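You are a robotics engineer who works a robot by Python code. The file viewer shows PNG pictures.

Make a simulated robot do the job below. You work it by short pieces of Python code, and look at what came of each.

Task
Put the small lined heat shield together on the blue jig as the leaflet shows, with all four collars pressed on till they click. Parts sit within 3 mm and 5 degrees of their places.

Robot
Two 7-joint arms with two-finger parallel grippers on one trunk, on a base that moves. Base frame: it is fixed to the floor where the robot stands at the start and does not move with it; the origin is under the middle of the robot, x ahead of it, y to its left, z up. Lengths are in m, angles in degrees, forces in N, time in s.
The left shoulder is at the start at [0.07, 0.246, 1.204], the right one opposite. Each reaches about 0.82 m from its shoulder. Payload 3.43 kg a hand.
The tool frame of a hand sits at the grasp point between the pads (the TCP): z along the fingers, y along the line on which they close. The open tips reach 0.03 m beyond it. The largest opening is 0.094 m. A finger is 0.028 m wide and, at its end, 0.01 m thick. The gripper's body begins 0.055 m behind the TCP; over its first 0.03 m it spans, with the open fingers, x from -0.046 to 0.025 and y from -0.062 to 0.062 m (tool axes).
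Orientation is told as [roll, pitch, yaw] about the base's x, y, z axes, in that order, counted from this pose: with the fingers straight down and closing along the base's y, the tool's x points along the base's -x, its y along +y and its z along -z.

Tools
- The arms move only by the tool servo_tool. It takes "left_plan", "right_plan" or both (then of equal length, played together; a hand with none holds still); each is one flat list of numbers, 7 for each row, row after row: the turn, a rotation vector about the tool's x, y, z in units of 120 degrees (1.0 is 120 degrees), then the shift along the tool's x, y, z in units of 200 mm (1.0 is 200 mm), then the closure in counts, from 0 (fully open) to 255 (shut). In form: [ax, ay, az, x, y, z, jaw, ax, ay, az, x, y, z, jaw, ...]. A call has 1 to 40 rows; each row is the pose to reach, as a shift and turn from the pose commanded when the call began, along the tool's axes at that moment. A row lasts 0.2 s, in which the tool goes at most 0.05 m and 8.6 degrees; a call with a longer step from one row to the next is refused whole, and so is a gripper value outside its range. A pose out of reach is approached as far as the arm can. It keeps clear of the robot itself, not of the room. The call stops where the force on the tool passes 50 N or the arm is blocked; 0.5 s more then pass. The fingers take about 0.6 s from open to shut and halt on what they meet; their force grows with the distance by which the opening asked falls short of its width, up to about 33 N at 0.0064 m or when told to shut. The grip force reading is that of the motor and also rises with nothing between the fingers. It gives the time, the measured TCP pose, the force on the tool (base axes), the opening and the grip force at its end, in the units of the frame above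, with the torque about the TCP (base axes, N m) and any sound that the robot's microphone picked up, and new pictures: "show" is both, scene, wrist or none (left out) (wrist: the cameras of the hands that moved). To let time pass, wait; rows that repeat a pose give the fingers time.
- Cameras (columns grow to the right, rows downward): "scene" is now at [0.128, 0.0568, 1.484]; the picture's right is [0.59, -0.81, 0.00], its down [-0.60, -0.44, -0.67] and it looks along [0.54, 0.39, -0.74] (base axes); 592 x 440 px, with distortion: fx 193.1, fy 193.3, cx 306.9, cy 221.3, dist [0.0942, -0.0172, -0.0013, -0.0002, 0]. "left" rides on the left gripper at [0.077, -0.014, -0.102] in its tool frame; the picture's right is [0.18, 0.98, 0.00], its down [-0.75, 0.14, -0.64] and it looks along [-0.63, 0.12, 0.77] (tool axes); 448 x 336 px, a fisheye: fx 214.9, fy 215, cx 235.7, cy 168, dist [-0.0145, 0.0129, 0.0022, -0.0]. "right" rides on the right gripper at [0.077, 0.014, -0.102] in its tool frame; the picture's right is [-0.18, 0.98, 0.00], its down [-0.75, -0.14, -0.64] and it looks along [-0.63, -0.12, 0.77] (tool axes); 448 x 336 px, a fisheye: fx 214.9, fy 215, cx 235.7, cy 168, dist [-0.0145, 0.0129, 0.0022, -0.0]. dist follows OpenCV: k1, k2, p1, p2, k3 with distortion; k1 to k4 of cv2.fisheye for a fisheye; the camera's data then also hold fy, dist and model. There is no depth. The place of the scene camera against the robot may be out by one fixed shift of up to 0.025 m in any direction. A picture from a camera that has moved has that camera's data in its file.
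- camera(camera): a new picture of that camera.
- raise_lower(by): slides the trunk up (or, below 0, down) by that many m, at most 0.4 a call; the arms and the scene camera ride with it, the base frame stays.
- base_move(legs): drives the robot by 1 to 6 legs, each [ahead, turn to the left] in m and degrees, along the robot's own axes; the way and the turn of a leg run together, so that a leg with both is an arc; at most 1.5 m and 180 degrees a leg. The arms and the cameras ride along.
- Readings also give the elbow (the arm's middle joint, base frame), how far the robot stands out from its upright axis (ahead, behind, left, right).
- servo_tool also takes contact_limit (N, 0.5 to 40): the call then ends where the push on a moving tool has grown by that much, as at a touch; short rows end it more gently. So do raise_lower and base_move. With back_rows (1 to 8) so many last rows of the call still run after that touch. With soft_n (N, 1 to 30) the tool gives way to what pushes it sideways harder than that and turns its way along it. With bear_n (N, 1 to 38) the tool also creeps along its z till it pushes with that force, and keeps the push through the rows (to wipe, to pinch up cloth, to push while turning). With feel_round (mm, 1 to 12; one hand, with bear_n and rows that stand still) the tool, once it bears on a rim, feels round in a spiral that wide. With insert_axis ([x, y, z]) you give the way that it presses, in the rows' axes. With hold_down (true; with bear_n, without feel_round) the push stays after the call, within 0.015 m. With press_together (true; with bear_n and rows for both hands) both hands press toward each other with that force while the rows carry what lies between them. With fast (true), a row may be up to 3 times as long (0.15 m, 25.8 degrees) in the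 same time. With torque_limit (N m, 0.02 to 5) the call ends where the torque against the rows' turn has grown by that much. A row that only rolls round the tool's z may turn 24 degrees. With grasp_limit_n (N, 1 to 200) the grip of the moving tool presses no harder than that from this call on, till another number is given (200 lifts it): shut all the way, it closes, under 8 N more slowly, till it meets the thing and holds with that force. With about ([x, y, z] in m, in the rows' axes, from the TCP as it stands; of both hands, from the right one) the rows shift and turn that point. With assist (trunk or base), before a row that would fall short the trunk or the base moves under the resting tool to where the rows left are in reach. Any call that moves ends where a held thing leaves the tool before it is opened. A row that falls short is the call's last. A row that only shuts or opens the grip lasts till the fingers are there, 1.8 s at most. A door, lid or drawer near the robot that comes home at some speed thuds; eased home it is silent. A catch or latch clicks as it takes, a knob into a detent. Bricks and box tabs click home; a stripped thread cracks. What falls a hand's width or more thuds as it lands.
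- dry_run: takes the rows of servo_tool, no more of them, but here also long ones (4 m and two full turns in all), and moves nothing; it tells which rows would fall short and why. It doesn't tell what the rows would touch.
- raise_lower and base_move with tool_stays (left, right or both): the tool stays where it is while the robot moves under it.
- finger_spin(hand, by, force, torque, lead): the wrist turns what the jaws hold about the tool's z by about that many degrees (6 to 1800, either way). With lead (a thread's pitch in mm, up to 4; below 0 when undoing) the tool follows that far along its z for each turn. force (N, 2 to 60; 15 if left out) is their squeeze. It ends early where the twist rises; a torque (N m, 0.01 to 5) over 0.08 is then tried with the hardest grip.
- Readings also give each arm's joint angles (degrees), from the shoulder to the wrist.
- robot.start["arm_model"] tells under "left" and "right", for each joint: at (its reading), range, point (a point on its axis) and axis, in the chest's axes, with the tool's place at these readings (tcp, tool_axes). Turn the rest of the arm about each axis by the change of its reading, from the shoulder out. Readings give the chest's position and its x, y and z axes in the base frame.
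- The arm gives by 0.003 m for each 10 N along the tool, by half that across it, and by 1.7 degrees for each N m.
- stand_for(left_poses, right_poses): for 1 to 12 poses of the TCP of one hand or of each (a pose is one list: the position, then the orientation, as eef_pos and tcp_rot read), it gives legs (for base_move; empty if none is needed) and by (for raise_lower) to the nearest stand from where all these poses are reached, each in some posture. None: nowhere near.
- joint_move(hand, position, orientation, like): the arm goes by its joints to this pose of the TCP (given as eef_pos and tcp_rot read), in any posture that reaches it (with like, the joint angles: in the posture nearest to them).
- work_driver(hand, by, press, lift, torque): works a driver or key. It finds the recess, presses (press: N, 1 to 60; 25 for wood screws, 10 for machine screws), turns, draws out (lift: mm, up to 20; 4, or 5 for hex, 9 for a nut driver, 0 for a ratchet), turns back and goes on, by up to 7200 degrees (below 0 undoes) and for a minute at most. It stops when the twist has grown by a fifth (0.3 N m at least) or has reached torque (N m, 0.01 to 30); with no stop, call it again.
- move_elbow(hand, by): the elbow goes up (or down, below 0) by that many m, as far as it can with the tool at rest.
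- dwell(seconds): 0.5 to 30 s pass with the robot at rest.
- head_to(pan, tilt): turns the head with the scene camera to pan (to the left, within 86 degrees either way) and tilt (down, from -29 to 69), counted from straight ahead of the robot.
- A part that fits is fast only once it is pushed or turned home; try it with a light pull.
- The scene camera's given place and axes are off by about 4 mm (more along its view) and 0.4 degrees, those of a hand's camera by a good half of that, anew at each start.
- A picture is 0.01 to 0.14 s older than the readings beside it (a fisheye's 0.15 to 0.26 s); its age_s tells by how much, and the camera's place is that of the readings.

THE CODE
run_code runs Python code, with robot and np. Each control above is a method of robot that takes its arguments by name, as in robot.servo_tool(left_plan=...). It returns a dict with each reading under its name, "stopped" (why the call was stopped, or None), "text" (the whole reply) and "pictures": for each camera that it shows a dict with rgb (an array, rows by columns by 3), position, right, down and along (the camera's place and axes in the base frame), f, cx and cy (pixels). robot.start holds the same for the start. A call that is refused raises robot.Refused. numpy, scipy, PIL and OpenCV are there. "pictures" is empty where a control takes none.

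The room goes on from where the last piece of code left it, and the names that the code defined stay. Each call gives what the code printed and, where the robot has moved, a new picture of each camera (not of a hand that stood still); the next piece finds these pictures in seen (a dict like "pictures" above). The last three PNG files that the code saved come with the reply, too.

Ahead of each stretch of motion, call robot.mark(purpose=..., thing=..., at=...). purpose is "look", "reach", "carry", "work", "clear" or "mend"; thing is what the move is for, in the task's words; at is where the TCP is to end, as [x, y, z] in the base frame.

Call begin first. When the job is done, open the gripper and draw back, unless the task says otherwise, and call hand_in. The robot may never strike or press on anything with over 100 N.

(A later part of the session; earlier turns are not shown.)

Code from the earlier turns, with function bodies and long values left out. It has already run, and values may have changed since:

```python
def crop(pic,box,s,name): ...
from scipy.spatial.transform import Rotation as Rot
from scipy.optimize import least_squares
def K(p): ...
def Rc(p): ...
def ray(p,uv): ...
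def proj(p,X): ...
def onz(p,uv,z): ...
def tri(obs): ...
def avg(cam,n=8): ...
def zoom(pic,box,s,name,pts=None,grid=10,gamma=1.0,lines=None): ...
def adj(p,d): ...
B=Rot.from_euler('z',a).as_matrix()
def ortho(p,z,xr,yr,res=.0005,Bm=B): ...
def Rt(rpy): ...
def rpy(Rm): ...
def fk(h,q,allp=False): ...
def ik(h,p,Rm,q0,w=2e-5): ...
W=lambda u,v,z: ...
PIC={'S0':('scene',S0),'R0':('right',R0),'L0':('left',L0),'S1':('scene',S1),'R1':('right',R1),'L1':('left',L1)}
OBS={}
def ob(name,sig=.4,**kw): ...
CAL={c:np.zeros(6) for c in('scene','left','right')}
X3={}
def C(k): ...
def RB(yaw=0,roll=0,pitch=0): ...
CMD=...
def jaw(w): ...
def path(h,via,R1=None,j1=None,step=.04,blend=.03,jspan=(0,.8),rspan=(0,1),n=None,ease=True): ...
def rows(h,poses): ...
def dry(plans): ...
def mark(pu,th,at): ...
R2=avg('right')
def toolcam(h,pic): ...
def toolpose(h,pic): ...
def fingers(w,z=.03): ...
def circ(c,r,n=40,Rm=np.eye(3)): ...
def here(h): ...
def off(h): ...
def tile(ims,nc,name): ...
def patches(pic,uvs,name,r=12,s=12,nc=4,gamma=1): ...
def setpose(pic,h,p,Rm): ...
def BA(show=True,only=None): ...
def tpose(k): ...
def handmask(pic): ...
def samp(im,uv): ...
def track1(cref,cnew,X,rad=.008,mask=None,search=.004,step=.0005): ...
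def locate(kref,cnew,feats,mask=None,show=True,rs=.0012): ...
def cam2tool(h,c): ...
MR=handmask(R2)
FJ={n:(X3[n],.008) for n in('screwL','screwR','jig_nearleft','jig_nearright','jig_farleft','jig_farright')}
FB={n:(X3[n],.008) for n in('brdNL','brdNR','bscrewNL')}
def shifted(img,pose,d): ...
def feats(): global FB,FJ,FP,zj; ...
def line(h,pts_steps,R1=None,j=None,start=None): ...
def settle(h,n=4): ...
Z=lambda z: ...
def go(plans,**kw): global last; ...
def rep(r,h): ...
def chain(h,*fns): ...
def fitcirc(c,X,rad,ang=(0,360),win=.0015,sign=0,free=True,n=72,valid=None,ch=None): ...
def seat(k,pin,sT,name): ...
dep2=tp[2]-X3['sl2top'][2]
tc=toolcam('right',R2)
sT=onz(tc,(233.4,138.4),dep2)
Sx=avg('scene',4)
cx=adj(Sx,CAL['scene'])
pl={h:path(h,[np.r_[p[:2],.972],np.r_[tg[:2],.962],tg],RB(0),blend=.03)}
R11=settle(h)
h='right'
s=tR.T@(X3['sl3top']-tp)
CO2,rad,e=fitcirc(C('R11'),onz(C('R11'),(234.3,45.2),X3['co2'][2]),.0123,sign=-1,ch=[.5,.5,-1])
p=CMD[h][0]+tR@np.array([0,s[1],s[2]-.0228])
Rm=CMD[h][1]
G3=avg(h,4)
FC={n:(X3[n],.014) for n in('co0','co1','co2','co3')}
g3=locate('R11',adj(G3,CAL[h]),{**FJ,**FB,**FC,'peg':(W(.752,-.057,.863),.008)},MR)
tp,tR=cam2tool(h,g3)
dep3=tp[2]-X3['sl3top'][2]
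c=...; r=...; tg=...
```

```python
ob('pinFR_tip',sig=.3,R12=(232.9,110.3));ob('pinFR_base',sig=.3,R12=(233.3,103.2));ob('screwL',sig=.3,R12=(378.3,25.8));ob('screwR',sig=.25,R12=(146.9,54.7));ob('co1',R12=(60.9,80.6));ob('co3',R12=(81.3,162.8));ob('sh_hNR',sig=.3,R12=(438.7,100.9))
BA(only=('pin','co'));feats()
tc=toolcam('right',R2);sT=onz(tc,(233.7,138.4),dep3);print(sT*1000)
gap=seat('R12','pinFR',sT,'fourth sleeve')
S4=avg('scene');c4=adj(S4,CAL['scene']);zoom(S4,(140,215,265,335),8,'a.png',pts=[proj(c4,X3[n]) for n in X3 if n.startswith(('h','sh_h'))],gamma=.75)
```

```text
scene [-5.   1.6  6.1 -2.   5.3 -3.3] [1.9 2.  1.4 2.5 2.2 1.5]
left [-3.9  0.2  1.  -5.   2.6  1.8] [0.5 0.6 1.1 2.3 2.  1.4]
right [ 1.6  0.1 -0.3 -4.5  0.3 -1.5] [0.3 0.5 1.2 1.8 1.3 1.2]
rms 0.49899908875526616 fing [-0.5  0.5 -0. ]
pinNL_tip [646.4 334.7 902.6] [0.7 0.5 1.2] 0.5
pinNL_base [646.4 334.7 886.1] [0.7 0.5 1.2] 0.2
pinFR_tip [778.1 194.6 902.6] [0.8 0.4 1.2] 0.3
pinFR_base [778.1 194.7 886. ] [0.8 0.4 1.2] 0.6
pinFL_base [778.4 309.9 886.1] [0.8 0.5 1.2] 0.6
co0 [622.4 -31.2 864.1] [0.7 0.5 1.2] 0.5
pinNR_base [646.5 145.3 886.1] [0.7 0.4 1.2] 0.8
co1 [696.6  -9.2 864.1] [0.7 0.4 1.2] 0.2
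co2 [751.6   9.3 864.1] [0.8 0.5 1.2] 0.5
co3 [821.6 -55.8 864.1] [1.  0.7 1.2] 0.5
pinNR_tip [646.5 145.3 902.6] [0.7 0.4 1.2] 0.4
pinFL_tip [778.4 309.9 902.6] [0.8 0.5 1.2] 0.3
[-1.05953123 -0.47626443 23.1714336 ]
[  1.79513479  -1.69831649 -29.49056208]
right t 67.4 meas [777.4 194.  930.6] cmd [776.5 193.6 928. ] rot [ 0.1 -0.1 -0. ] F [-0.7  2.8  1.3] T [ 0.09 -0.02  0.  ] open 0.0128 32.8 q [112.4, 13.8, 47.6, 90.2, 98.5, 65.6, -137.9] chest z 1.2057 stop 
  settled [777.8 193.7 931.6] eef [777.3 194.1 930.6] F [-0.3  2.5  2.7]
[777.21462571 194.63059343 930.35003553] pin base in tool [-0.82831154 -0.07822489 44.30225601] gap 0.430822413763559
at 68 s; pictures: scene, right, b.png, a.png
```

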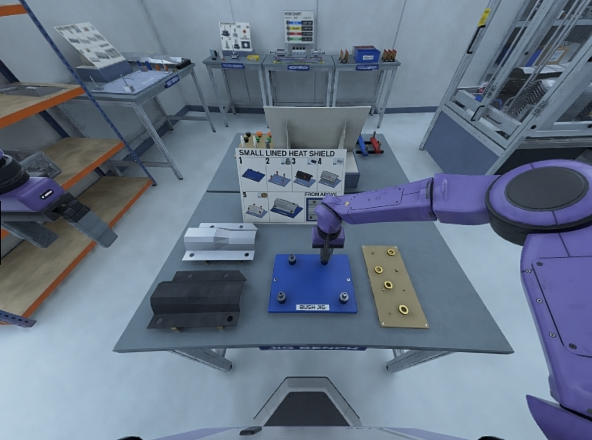

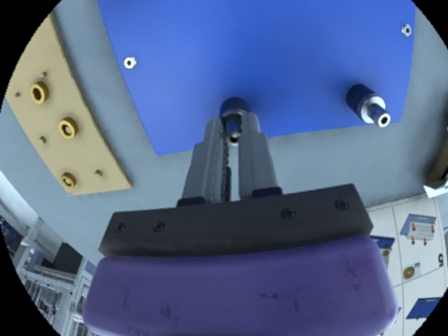

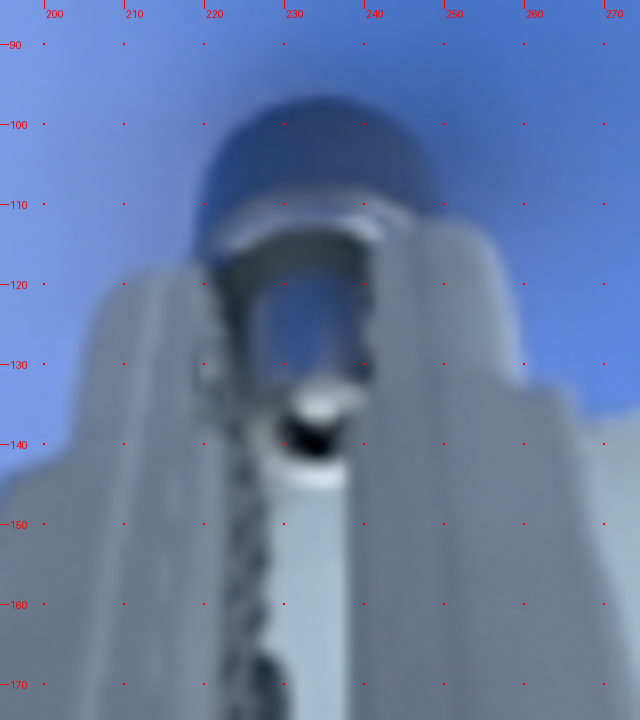

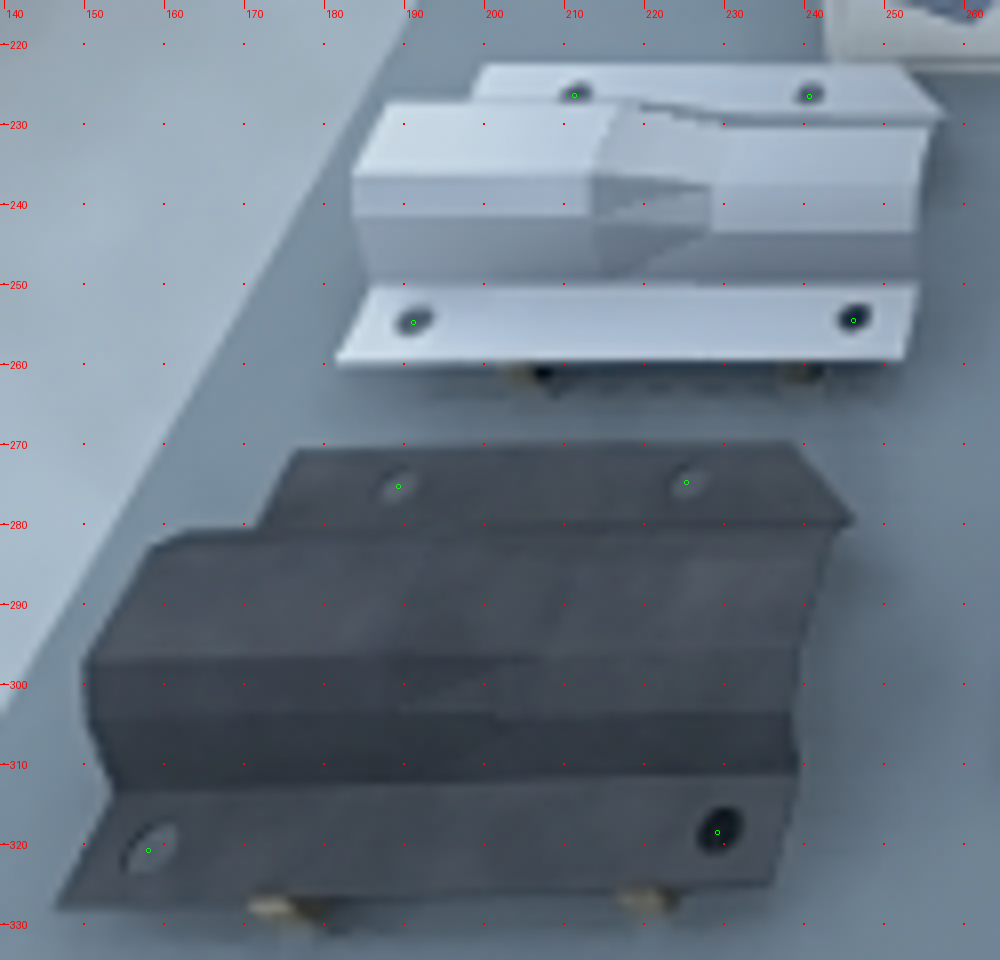

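```python
for s,l in(((187,296.3),(177.5,43.3)),((205,296),(154,42.2))): print((tri([(C('S1'),s),(C('L1'),l)])[0]@B*1000).round(1))
for n in('hNL','hNR','hFL','hFR','f_L','f_R','c1L','c2L','c3L','cNL','cFL','sh_hNL','sh_hNR','sh_hFL','sh_hFR','sh_2a'):print(n,(X3[n]@B*1000).round(1))
h='right';p=CMD[h][0].copy()
mark('clear','fourth sleeve',p+Z(.03))
go({h:[[p+Z(.001),CMD[h][1],jaw(.027)]]})
tg=W(.6577,.601,.975)
mark('reach','black liner',W(.6577,.601,.919))
pl={'left':path('left',[W(.6577,.601,1.05),tg],RB(-90),0,blend=.06,rspan=(0,.9))}
n=len(pl['left'])
pl['right']=path(h,[np.r_[p[:2],.972],W(.72,.0,.972)],j1=jaw(.04),blend=.02,n=n,jspan=(.3,1))
dry(pl);r=go(pl)
L2=settle('left');R13=avg('right',4);PIC['L2']=('left',L2);PIC['R13']=('right',R13)
c=C('L2');print(rpy(B.T@toolpose('left',L2)[1]))
zoom(L2,(90,0,390,230),4,'a.png',gamma=.7,grid=20,pts=[proj(c,X3[n]) for n in X3 if n.startswith(('h','c1','c2','c3','f_','cN','cF','sh_h'))])
```

```text
[638.1 589.2 920.4]
[640.1 544.9 913. ]
hNL [592.3 664.5 875.7]
hNR [591.6 474.9 875.7]
hFL [723.9 638.  875.7]
hFR [723.6 524.6 875.7]
f_L [610. 686. 875.]
f_R [610.  453.1 875.4]
c1L [622.6 685.7 906.2]
c2L [637.9 685.9 921.1]
c3L [678.6 685.5 920.9]
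cNL [575.3 686.2 874.3]
cFL [740.1 685.9 875.5]
sh_hNL [801.6 663.6 875.3]
sh_hNR [800.8 473.9 875.3]
sh_hFL [933.1 638.2 875.3]
sh_hFR [932.7 523.4 875.3]
sh_2a [846.2 587.1 922.1]
right t 68.7 meas [778.3 193.8 930.3] cmd [776.5 193.6 929. ] rot [ 0.1 -0.1 -0.1] F [ 0.   0.  -0.1] T [ 0.01 -0.02  0.01] open 0.0278 0.2 q [112.3, 13.8, 47.5, 90.2, 98.4, 65.5, -137.9] chest z 1.2057 stop 
every row is in reach
left t 72.6 meas [656.8 601.5 974.3] cmd [657.7 601.  975. ] rot [  0.    0.1 -90.1] F [-0.3 -0.5 -0.2] T [-0.03 -0.    0.  ] open 0.0942 0.1 q [152.9, 3.4, -17.1, 126.7, 18.4, -31.0, -108.4] chest z 1.2058 stop 
right t 72.6 meas [721.8  -0.1 974. ] cmd [720.   0. 972.] rot [ 0.3 -0.3 -0. ] F [-0.4  0.6 -0.2] T [ 0.01 -0.    0.02] open 0.0406 0.1 q [135.1, 46.5, 29.0, 115.8, 91.2, 66.5, -150.7] chest z 1.2058 stop 
  settled [656.2 599.7 973.3] eef [656.8 601.5 974.3] F [-0.  -0.1  0.2]
[ -0.02804589   0.14945173 -90.04375132]
at 73 s; pictures: scene, right, left, a.png
```

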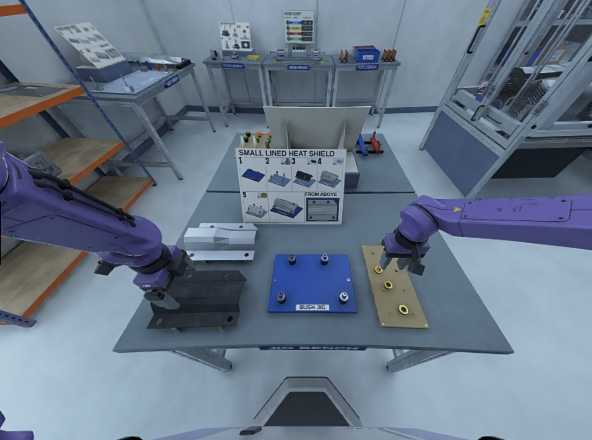

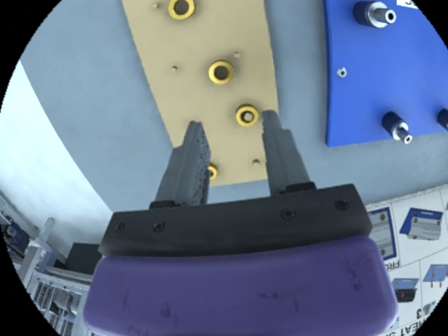

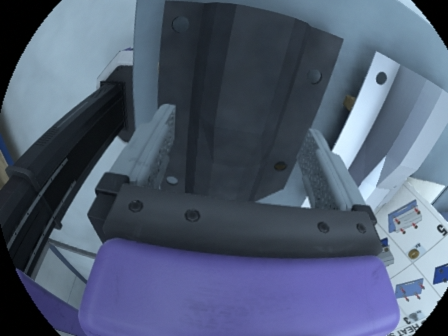

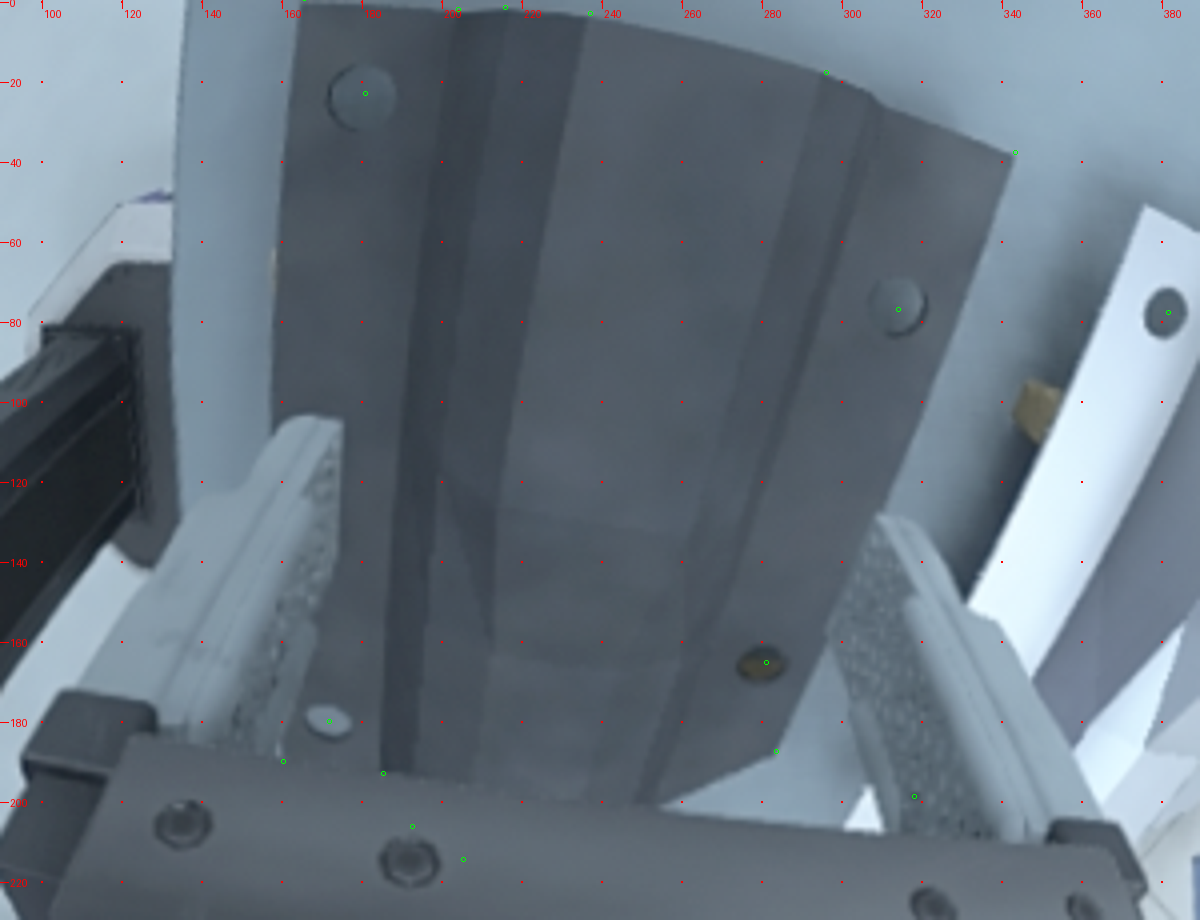

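```python
c=C('L2');Ls=[];ims=[]
for n in('hNL','hFL','hFR','hNR','sh_hNL'):
    X,rad,e=fitcirc(c,X3[n],.0082 if n[0]=='h' else .0075,win=.0016);print(n,(X@B*1000).round(1),round(rad*1000,2),round(e,2),proj(c,X))
    u,v=proj(c,X).round().astype(int);ims.append(zoom(L2,(u-14,v-14,u+14,v+14),12,None,grid=5,gamma=.6,lines=[proj(c,circ(X,rad))]))
tile(ims,3,'a.png')
zoom(L2,(155,0,350,135),6,'b.png',gamma=.6)
c=C('R13');patches(R13,{**{n:proj(c,X3[n]) for n in('screwR','co0','co1','co2')},'NR':proj(c,X3['pinNR_base']+Z(.021)),'FR':proj(c,X3['pinFR_base']+Z(.021))},'c.png',r=18,s=10,nc=3)
```

```text
hNL [592.3 663.5 875.7] 7.3 0.24 [180.59949849  23.98482529]
hFL [722.9 638.1 875.7] 7.64 0.36 [313.33191734  76.49079027]
hFR [722.7 523.2 875.7] 7.79 0.44 [279.97655446 165.96235327]
hNR [591.1 475.3 875.7] 6.65 0.49 [171.61342452 179.64690533]
sh_hNL [800.8 663.1 875.3] 7.55 0.18 [380.92947075  77.92548009]
at 73 s; pictures: a.png, b.png, c.png
```

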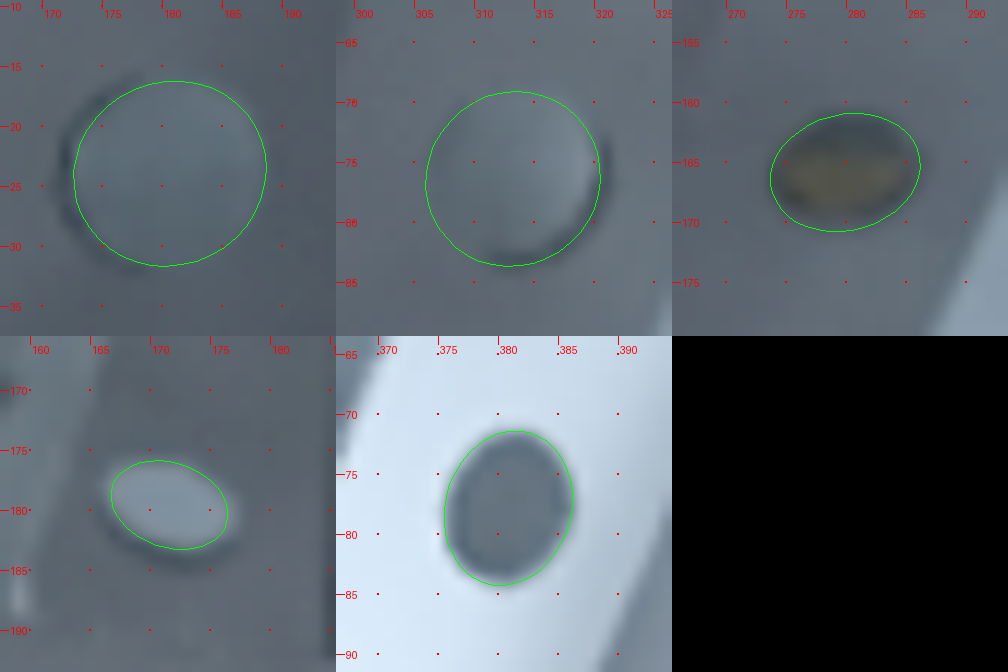

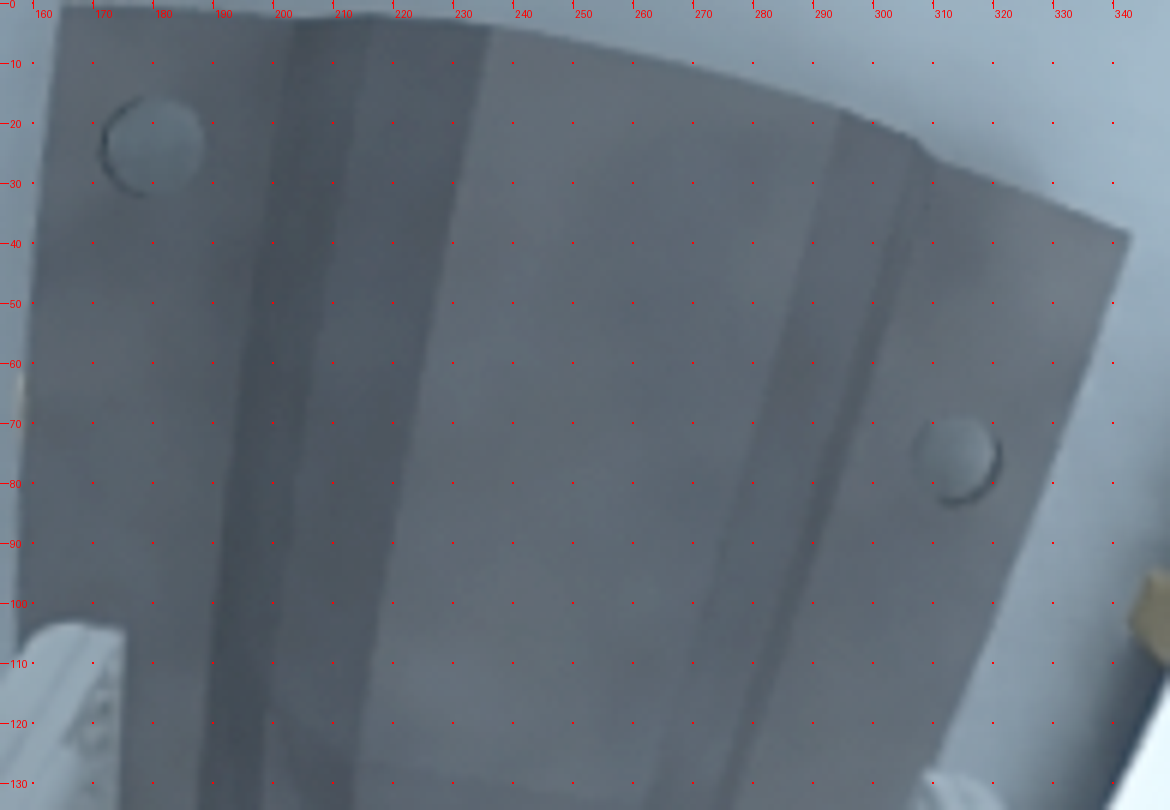

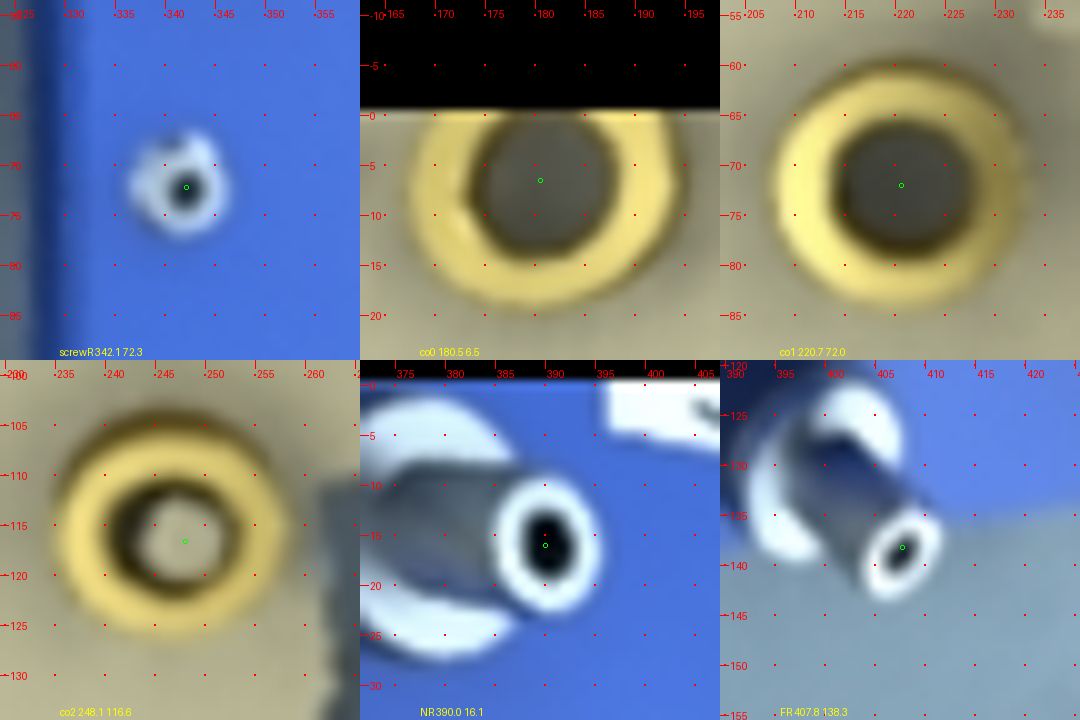

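```python
for n,u in dict(hNL=(179.9,24),hFL=(313.9,76.6),hFR=(279.9,165.8),hNR=(171.4,180.3),sh_hNL=(380.9,77.9)).items(): ob(n,sig=.25,L2=u)
for n,u in dict(cFL=(343.2,38.3),c2L=(236.7,4),c3L=(294.8,17.7),f_L=(203.5,2.5),c1L=(216,1.8)).items(): ob(n,sig=.5,L2=u)
ob('screwR',sig=.25,R13=(342.1,72.6));ob('co0',R13=(180.6,6.8));ob('co1',sig=.3,R13=(220.7,72.6));ob('co2',R13=(247.6,116.4))
ob('topNR',sig=.25,R13=(390.3,16));ob('topFR',sig=.25,R13=(407.7,138.8))
BA(only=('h','c1','c2','c3','f_','sh_h','pin'));feats()
tp,tR=tpose('L2');print(tp@B*1000,rpy(B.T@tR))
HN=['NL','NR','FL','FR']
def frame2(Pn):
    A=np.array([X3['pin%s_base'%n] for n in HN])@B;Pn=np.array(Pn)@B
    a=A[:,:2]-A[:,:2].mean(0);b=Pn[:,:2]-Pn[:,:2].mean(0)
    th=np.arctan2((a[:,0]*b[:,1]-a[:,1]*b[:,0]).sum(),(a*b).sum());R2_=np.array([[np.cos(th),-np.sin(th)],[np.sin(th),np.cos(th)]])
    print('centre',(Pn.mean(0)*1000).round(1),'jig',(A.mean(0)*1000).round(1),'turn vs jig',round(np.degrees(th),2),'res',((b-a@R2_.T)*1000).round(1).tolist())
    return Pn.mean(0),np.degrees(th)
cl,thl=frame2([X3['h'+n] for n in HN]);cs,ths=frame2([X3['sh_h'+n] for n in HN])
c=C('L2');print('far crease',onz(c,(307,22.7),X3['c1L'][2])@B*1000,'far foot',onz(c,(310.5,26),X3['f_L'][2])@B*1000)
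h='left'
tg=W(cl[0],.601,.919);mark('reach','black liner',tg)
p=CMD[h][0]+tg-tp
r=go({h:path(h,[p+Z(.03),p],RB(-90.15),step=.015,blend=.01)})
L3=settle(h);c=adj(L3,CAL[h])
zoom(L3,(90,0,390,230),4,'a.png',gamma=.7,grid=20,pts=[proj(c,X3[n]) for n in X3 if n.startswith(('h','c1','c2','c3','f_','cN','cF','sh_h'))])
```

```text
scene [-4.9  1.7  5.9 -1.8  5.2 -3.5] [1.9 1.9 1.4 2.4 2.1 1.4]
left [-4.   0.3  0.7 -4.5  3.   1.6] [0.4 0.5 1.  2.  1.8 1.4]
right [ 1.5  0.2 -0.6 -4.4  0.6 -1.8] [0.3 0.5 1.  1.8 1.2 1.1]
rms 0.5040254197894873 fing [-0.5  0.6 -0. ]
pinNL_tip [646.2 334.6 902.8] [0.6 0.5 1.1] 0.5
pinNL_base [646.2 334.6 886.3] [0.6 0.5 1.1] 0.2
pinFR_tip [777.9 194.7 902.8] [0.6 0.4 1.1] 0.3
pinFR_base [777.9 194.7 886.3] [0.6 0.4 1.1] 0.6
pinFL_base [778.1 309.9 886.3] [0.6 0.5 1.1] 0.6
hNR [591.2 474.7 876.2] [0.6 0.6 1.1] 0.4
hNL [591.9 664.  876.2] [0.7 0.7 1.1] 0.6
f_L [609.6 685.8 875.3] [0.8 0.7 1.7] 0.4
f_R [609.7 453.  875.7] [0.9 0.8 1.8] 1.0
c2L [637.9 685.7 921.1] [0.7 0.7 1.7] 0.4
c3L [678.2 685.6 920.9] [0.8 0.8 1.8] 0.5
sh_hNR [800.5 473.9 875.5] [0.7 0.6 1.2] 0.3
pinNR_base [646.3 145.3 886.3] [0.6 0.4 1.1] 0.8
c1L [622.8 685.9 905.5] [0.8 0.7 2. ] 0.3
c1R [623.1 452.2 896.2] [0.9 1.  2. ] 0.2
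c2R [641.1 452.9 907.4] [1. 1. 2.] 0.3
hFL [723.7 638.6 876.2] [0.7 0.7 1.1] 0.4
hFR [722.9 524.2 876.2] [0.7 0.6 1.1] 0.3
sh_hNL [801.2 663.6 875.5] [0.8 0.8 1.2] 0.1
sh_hFR [932.3 523.4 875.5] [1.  0.9 1.2] 0.3
sh_hFL [932.7 638.3 875.5] [1.1 1.2 1.2] 0.2
pinNR_tip [646.3 145.3 902.8] [0.6 0.4 1.1] 0.4
pinFL_tip [778.1 309.9 902.8] [0.6 0.5 1.1] 0.3
[656.46433344 599.99285422 973.43007862] [ -0.02151002   0.15255166 -90.03319585]
centre [657.4 575.3 876.2] jig [712.1 246.1 886.3] turn vs jig -0.2 res [[0.1, -0.1], [-0.1, -0.1], [0.1, -0.3], [-0.1, 0.5]]
centre [866.7 574.8 875.5] jig [712.1 246.1 886.3] turn vs jig -0.18 res [[0.2, 0.1], [-0.1, -0.3], [-0.1, -0.1], [0.0, 0.3]]
far crease [692.22741462 685.82347533 905.51517069] far foot [705.77178813 685.7163564  875.27040212]
left t 74.5 meas [656.6 600.9 921.5] cmd [658.7 602.  920.6] rot [ -0.1   0.1 -90. ] F [-0.5 -0.7  0.1] T [0.02 0.01 0.05] open 0.0942 0.1 q [143.4, 7.2, -15.3, 124.2, 16.0, -22.0, -110.8] chest z 1.2058 stop 
  settled [657.7 600.5 920.5] eef [656.6 600.9 921.4] F [0.1 0.1 0.1]
at 75 s; pictures: scene, left, a.png
```

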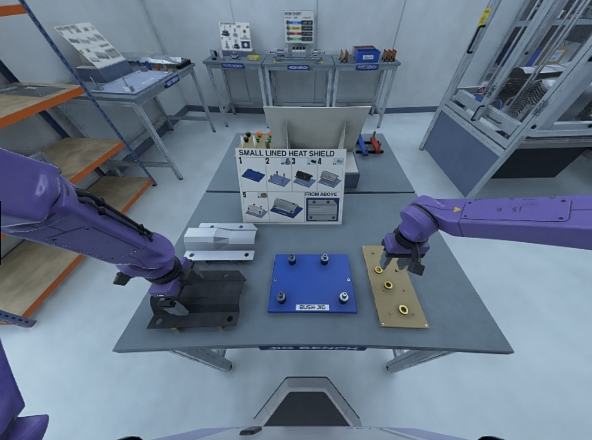

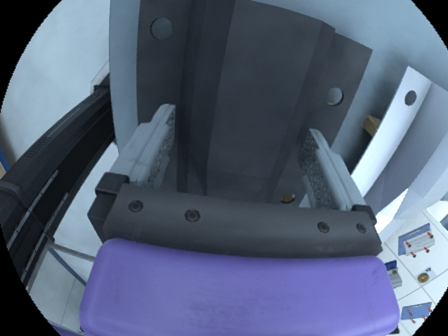

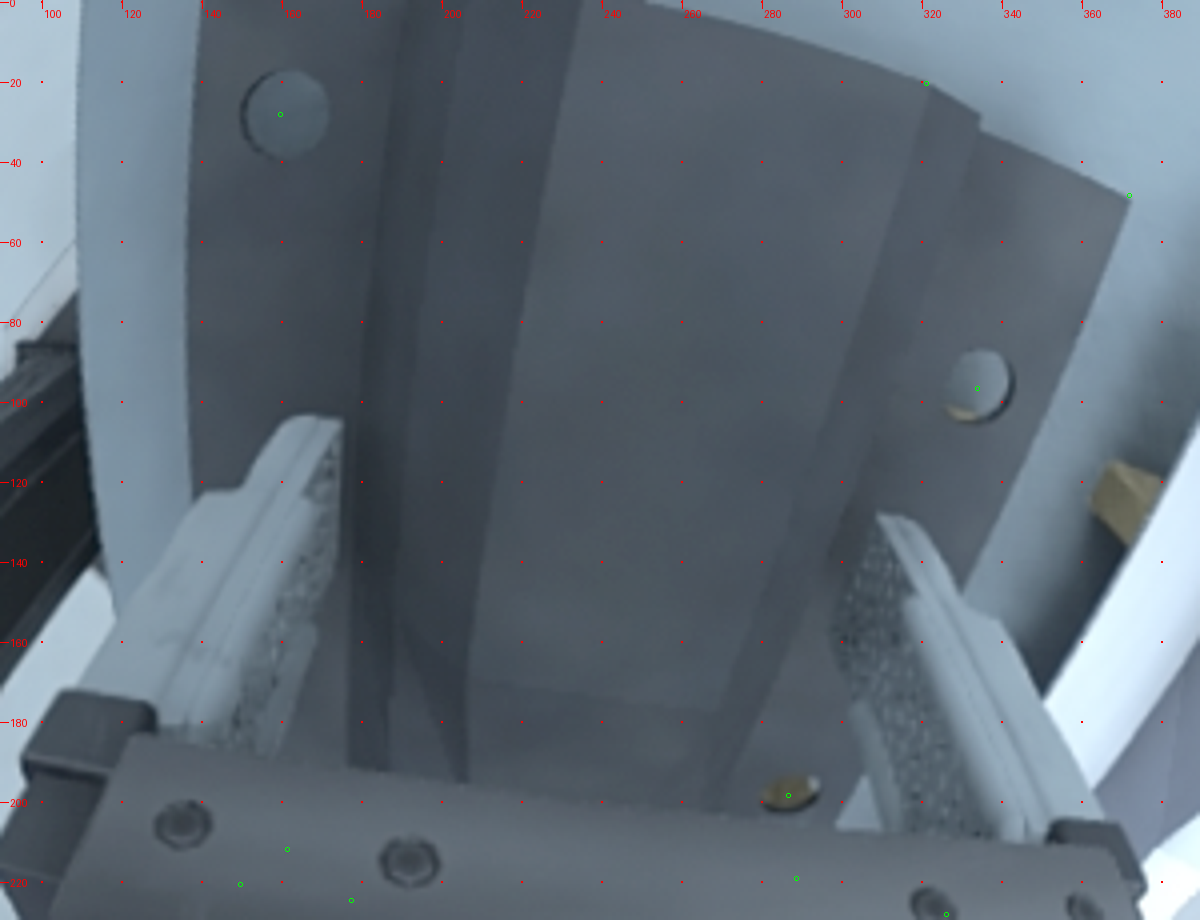

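```python
h='left';p=CMD[h][0]+W(.0005,0,-.0015);Rm=CMD[h][1]
mark('reach','black liner',p)
r=go({h:[[p,Rm,jaw(.09)],[p,Rm,jaw(.086)],[p,Rm,255]]})
r=robot.dwell(seconds=.5);rep(r,h)
L4=avg(h,4);c=adj(L4,CAL[h]);print(toolpose(h,L4)[0]@B*1000)
patches(L4,{n:proj(c,X3[n]) for n in('hNL','hFL','hFR','sh_hNL','cFL','c3L')},'a.png',r=16,s=11,nc=3,gamma=.6)
```

```text
left t 76.3 meas [659.5 600.3 920.2] cmd [659.2 602.  919.1] rot [ -0.1   0.1 -90. ] F [-0.  1.  0.] T [ 0.03 -0.03  0.  ] open 0.084 33.4 q [142.9, 7.2, -15.1, 123.9, 15.9, -21.9, -110.7] chest z 1.2058 stop 
    {'left_mean force': [-0.16, 0.04, 1.3], 'right_mean force': [-0.16, 0.06, -0.07]}
left t 76.8 meas [659.6 600.1 920.2] cmd [659.2 602.  919.1] rot [  0.    0.1 -90. ] F [-0.2  0.2  0.6] T [-0.06  0.1   0.  ] open 0.084 33.1 q [142.9, 7.1, -15.0, 123.9, 15.9, -21.8, -110.7] chest z 1.2058 stop 
    {'left_mean force': [-0.17, -0.02, 0.17], 'right_mean force': [0.13, -0.1, -0.22]}
[658.8606499  599.84835646 919.58655831]
at 77 s; pictures: scene, left, a.png
```

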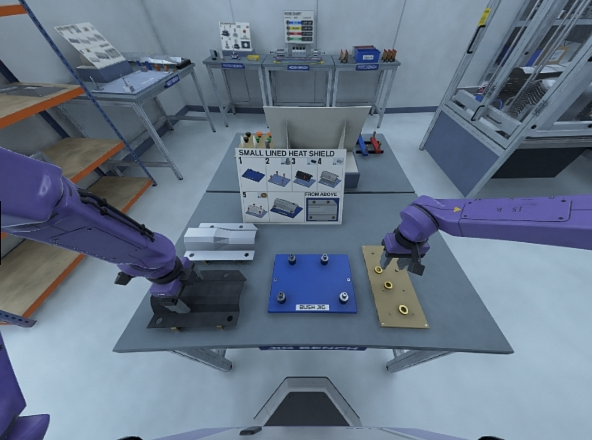

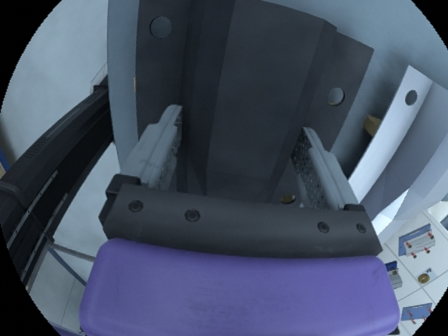

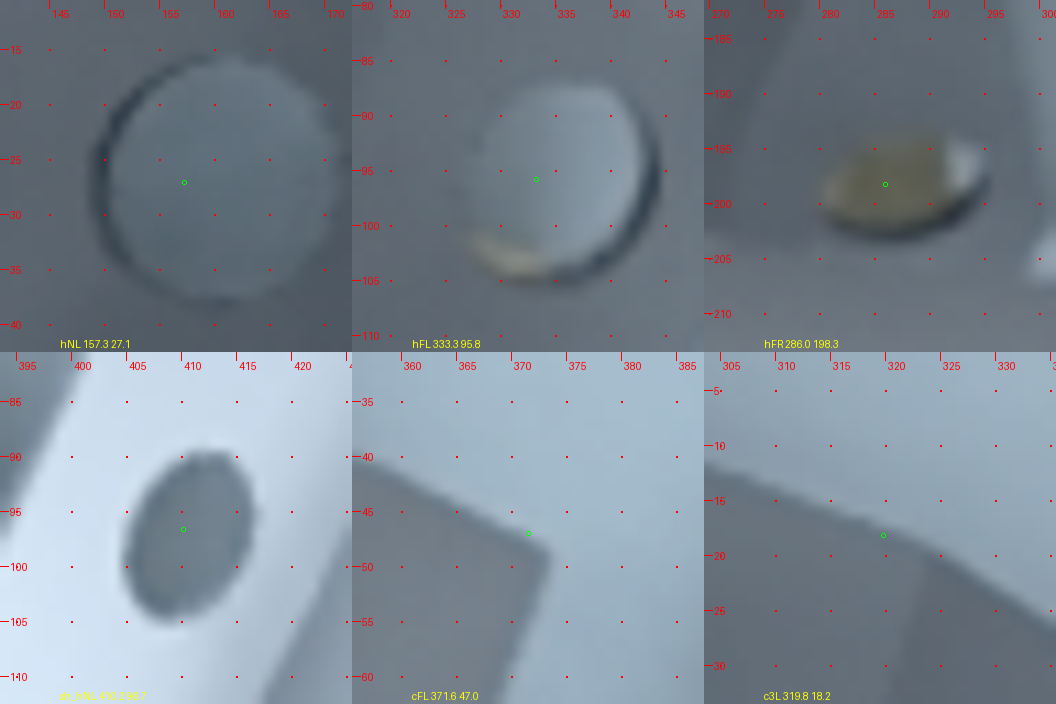

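```python
h='left';p=CMD[h][0].copy();pgrip=p.copy()
mark('carry','black liner',W(.7121,.2711,.934))
r=go({h:path(h,[p+Z(.025)],step=.008)})
L5=settle(h)
U0=dict(hNL=(160.1,27),hFL=(335.4,96.2),hFR=(287.7,198.3),cFL=(373.8,48.6),c3L=(323.7,19.3))
patches(L5,U0,'a.png',r=16,s=11,nc=3,gamma=.6)
```

```text
left t 78.3 meas [658.9 600.  944.4] cmd [659.2 602.  944.1] rot [  0.    0.1 -90. ] F [ 0.  -0.4 -1.5] T [ 0.02 -0.01 -0.01] open 0.084 33.1 q [147.4, 5.8, -15.9, 125.2, 16.1, -25.7, -108.9] chest z 1.2058 stop 
  settled [658.2 599.3 943.3] eef [658.9 600.  944.6] F [ 0.2  0.1 -0.5]
at 79 s; pictures: scene, left, a.png
```

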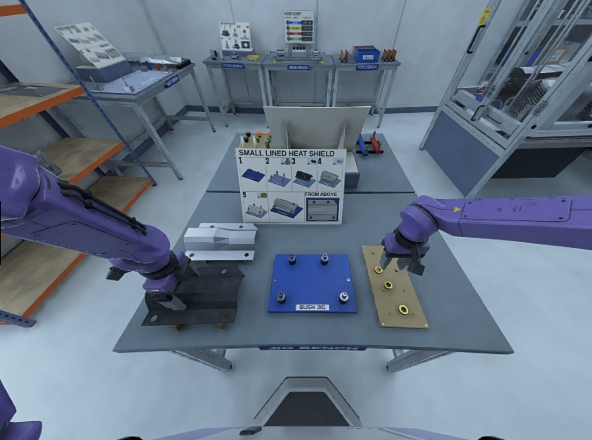

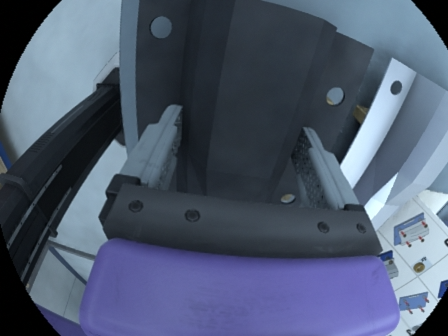

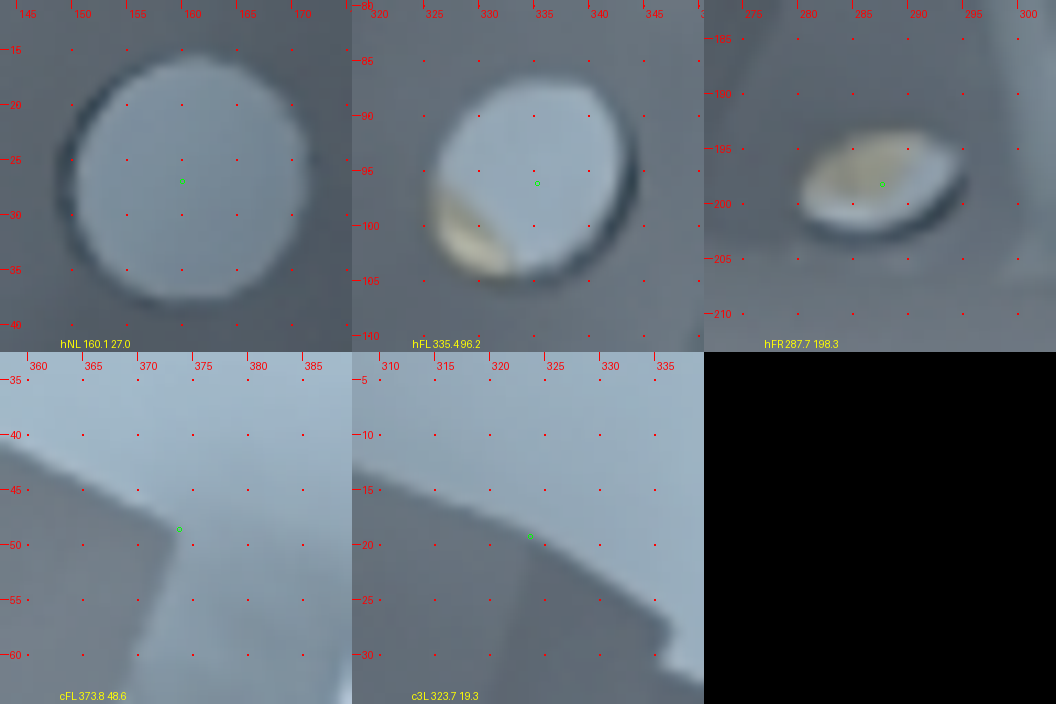

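```python
PAT=np.array([X3['pin%s_base'%n] for n in HN]);JC=PAT.mean(0)
def inhand(U,z0,sz=.0006,st=.003):
    # pose of the tool when the sheet's holes lie on the pin bases
    tc=toolcam('left',L2);idx=[HN.index(n) for n in U];uv=np.array(list(U.values()))
    def pose(x): return JC+x[:3],Rot.from_rotvec(x[3:]).as_matrix()@RB(-90)
    def f(x):
        p,Rm=pose(x);return np.r_[(proj(tc,(PAT[idx]-p)@Rm)-uv).ravel()/.3,(x[2]-z0)/sz,x[3:5]/st]
    r=least_squares(f,np.r_[0,.025,z0,0,0,0],x_scale=.001);p,Rm=pose(r.x)
    print('tool off',((p-JC)@B*1000).round(2),rpy(B.T@Rm).round(2),'res',r.fun.round(1));return p,Rm
pL,RL=inhand(dict(NL=(160.1,27),FL=(335.4,96.2),FR=(287.7,198.3)),.0434)
h='left';p=CMD[h][0].copy()
offL=W(.001,.002,0)
tg=pL+Z(.021+.002+.008)+offL;Rg=RB(rpy(B.T@RL)[2]-.12,0,-.1)
pl={h:path(h,[np.r_[p[:2],.98],np.r_[tg[:2],.98],tg],Rg,step=.032,blend=.035)};dry(pl)
mark('carry','black liner',pL+Z(.005))
r=go(pl)
L6=settle(h);R14=avg('right',4);S5=avg('scene',4)
c=adj(L6,CAL[h]);tops={n:X3['pin%s_base'%n]+Z(.021) for n in HN}
patches(L6,{**{n:proj(c,tops[n]) for n in('NL','FL','FR')},**{n:proj(c,X3[n]) for n in('jig_nearleft','jig_farleft','screwL')}},'a.png',r=20,s=10,nc=3,gamma=.7)
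zoom(R14,(300,0,448,170),6,'b.png',gamma=.7)
```

```text
tool off [-0.71 24.64 43.61] [  0.03  -0.06 -89.9 ] res [ 0.1  0.1  0.2 -0.5 -0.3  0.6  0.4 -0.3 -0.2]
every row is in reach
left t 82.4 meas [713.  271.3 961.8] cmd [712.4 272.8 960.9] rot [ -0.2  -0.1 -89.9] F [-0.4 -0.3 -0.3] T [-0.    0.03 -0.02] open 0.084 32.8 q [139.5, -14.1, 28.4, 101.5, -2.2, -43.6, -37.5] chest z 1.2059 stop 
  settled [712.3 271.1 960.6] eef [712.8 271.5 961.5] F [-0.3 -0.1 -0.3]
at 83 s; pictures: scene, left, a.png, b.png
```

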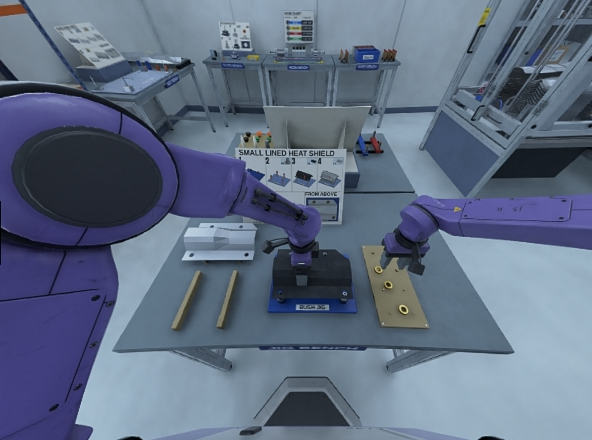

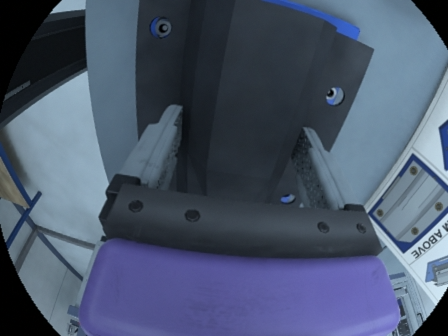

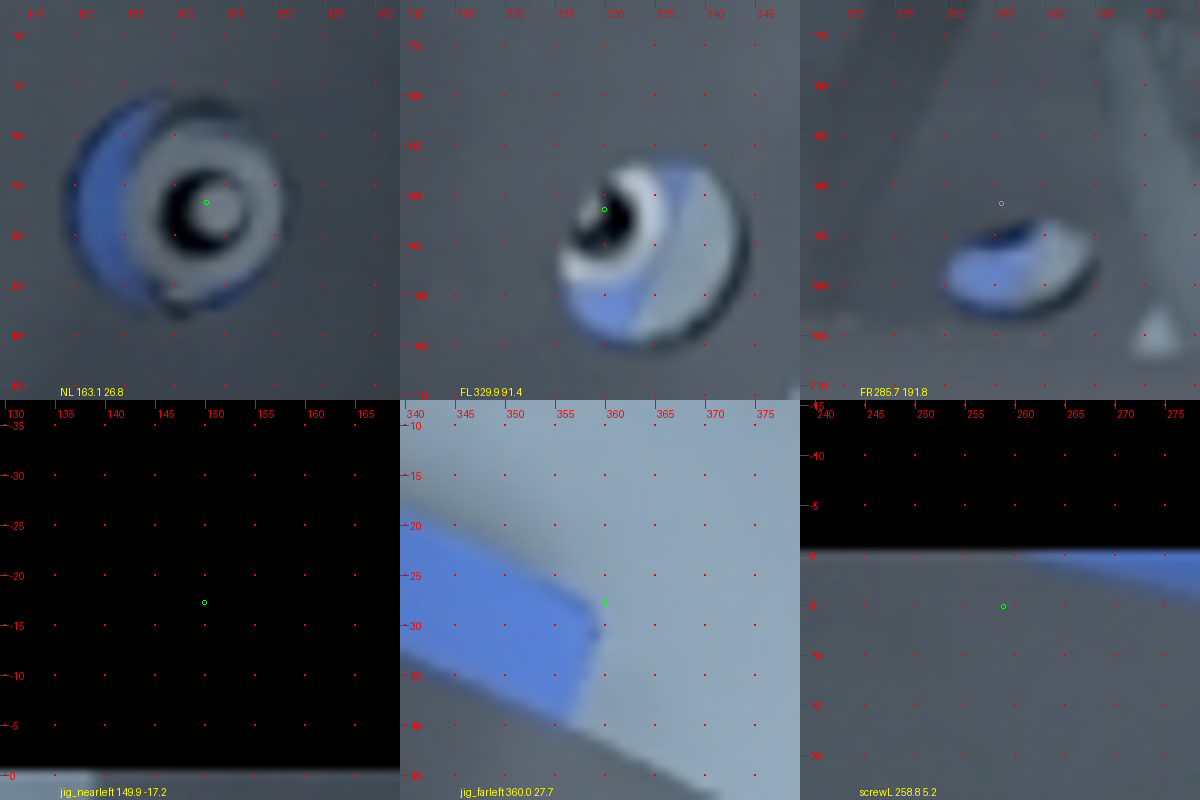

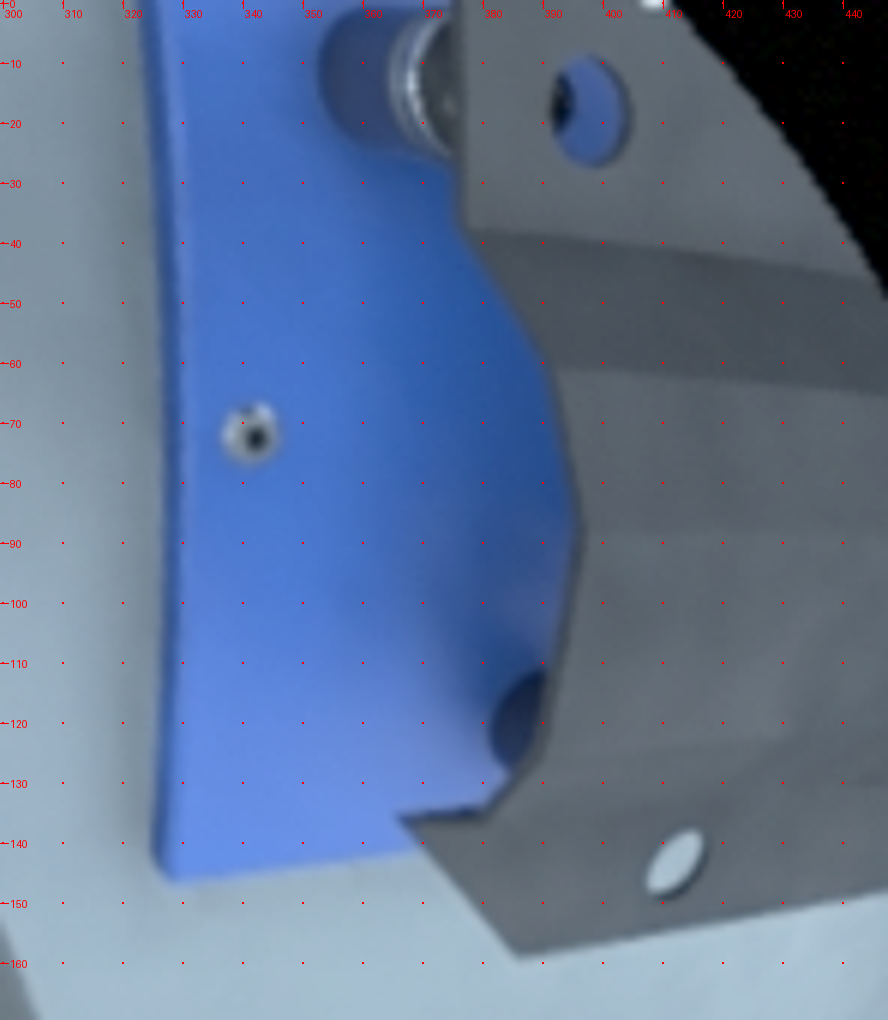

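```python
def align(Lp,Uh,Us,Ur,dep):
    c=adj(Lp,CAL['left']);zt=tops['NL'][2];tp,tR=toolpose('left',Lp);zf=tp[2]-dep
    Hs=[];Es=[];w=[]
    for n in Us: a=onz(c,Uh[n],zf);Hs.append(a);Es.append(onz(c,Us[n],zt)-a);w.append([1,1])
    cr=C('R13')
    for n in Ur: a=onz(cr,Ur[n],zf);Hs.append(a);Es.append(onz(cr,OBS['top'+n]['R13'][0],zt)-a);w.append([1,.4] if n=='NR' else [.5,.3])
    Hs=(np.array(Hs)-tp)@B;Es=np.array(Es)@B;w=np.array(w);print((Es[:,:2]*1000).round(2))
    r=least_squares(lambda x:(w*(np.c_[x[0]-x[2]*Hs[:,1],x[1]+x[2]*Hs[:,0]]-Es[:,:2])).ravel()*1000,np.zeros(3))
    print('move',(r.x[:2]*1000).round(2),'turn',np.degrees(r.x[2]).round(2),'flange over tops',(zf-zt)*1000);return W(r.x[0],r.x[1],0),r.x[2],zf-zt
d,th,gp=align(L6,dict(NL=(160.1,27),FL=(335.4,96.2)),dict(NL=(162.9,27.8),FL=(329.4,92.2)),dict(NR=(398.3,17.9),FR=(412.3,143.8)),.0436)
```

```text
[[-1.05 -1.31]
 [-0.97 -0.78]
 [-0.55 -1.15]
 [-0.38 -0.35]]
move [-0.86 -1.02] turn 0.19 flange over tops 9.673448075858794
at 83 s; pictures: none, as the robot has not moved
```

```python
h='left';p=CMD[h][0]+d;Rm=Rot.from_euler('z',th).as_matrix()@CMD[h][1]
zc=gp-.002   # way down to the sleeves' tops
mark('carry','black liner',pL+Z(.005))
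r=go({h:line(h,[(p-Z(.002),.003),(p-Z(zc+.004),.0016),(p-Z(zc+.015),.003),(p-Z(zc+.021),.0012)],R1=Rm)},contact_limit=3)
L7=settle(h);R15=avg('right',4)
patches(L7,dict(NL=(160.1,27),FL=(335.4,96.2),FR=(287.7,198.3)),'a.png',r=22,s=9,nc=3,gamma=.7)
zoom(R15,(300,0,448,170),6,'b.png',gamma=.7)
```

```text
left t 86.6 meas [711.9 269.1 938.6] cmd [711.5 271.8 938.6] rot [  0.1   0.  -90. ] F [-0.6 -0.3  0.9] T [-0.01 -0.06  0.  ] open 0.0839 32.8 q [135.7, -14.1, 28.5, 101.0, -7.5, -41.0, -34.6] chest z 1.2037 stop stopped in row 16 (left hand): the force on the tool changed by as much as was asked; the commanded pose now l
  settled [710.7 268.9 938.8] eef [711.7 269.6 938.6] F [-0.   0.3  0.3]
at 87 s; pictures: scene, left, a.png, b.png
```

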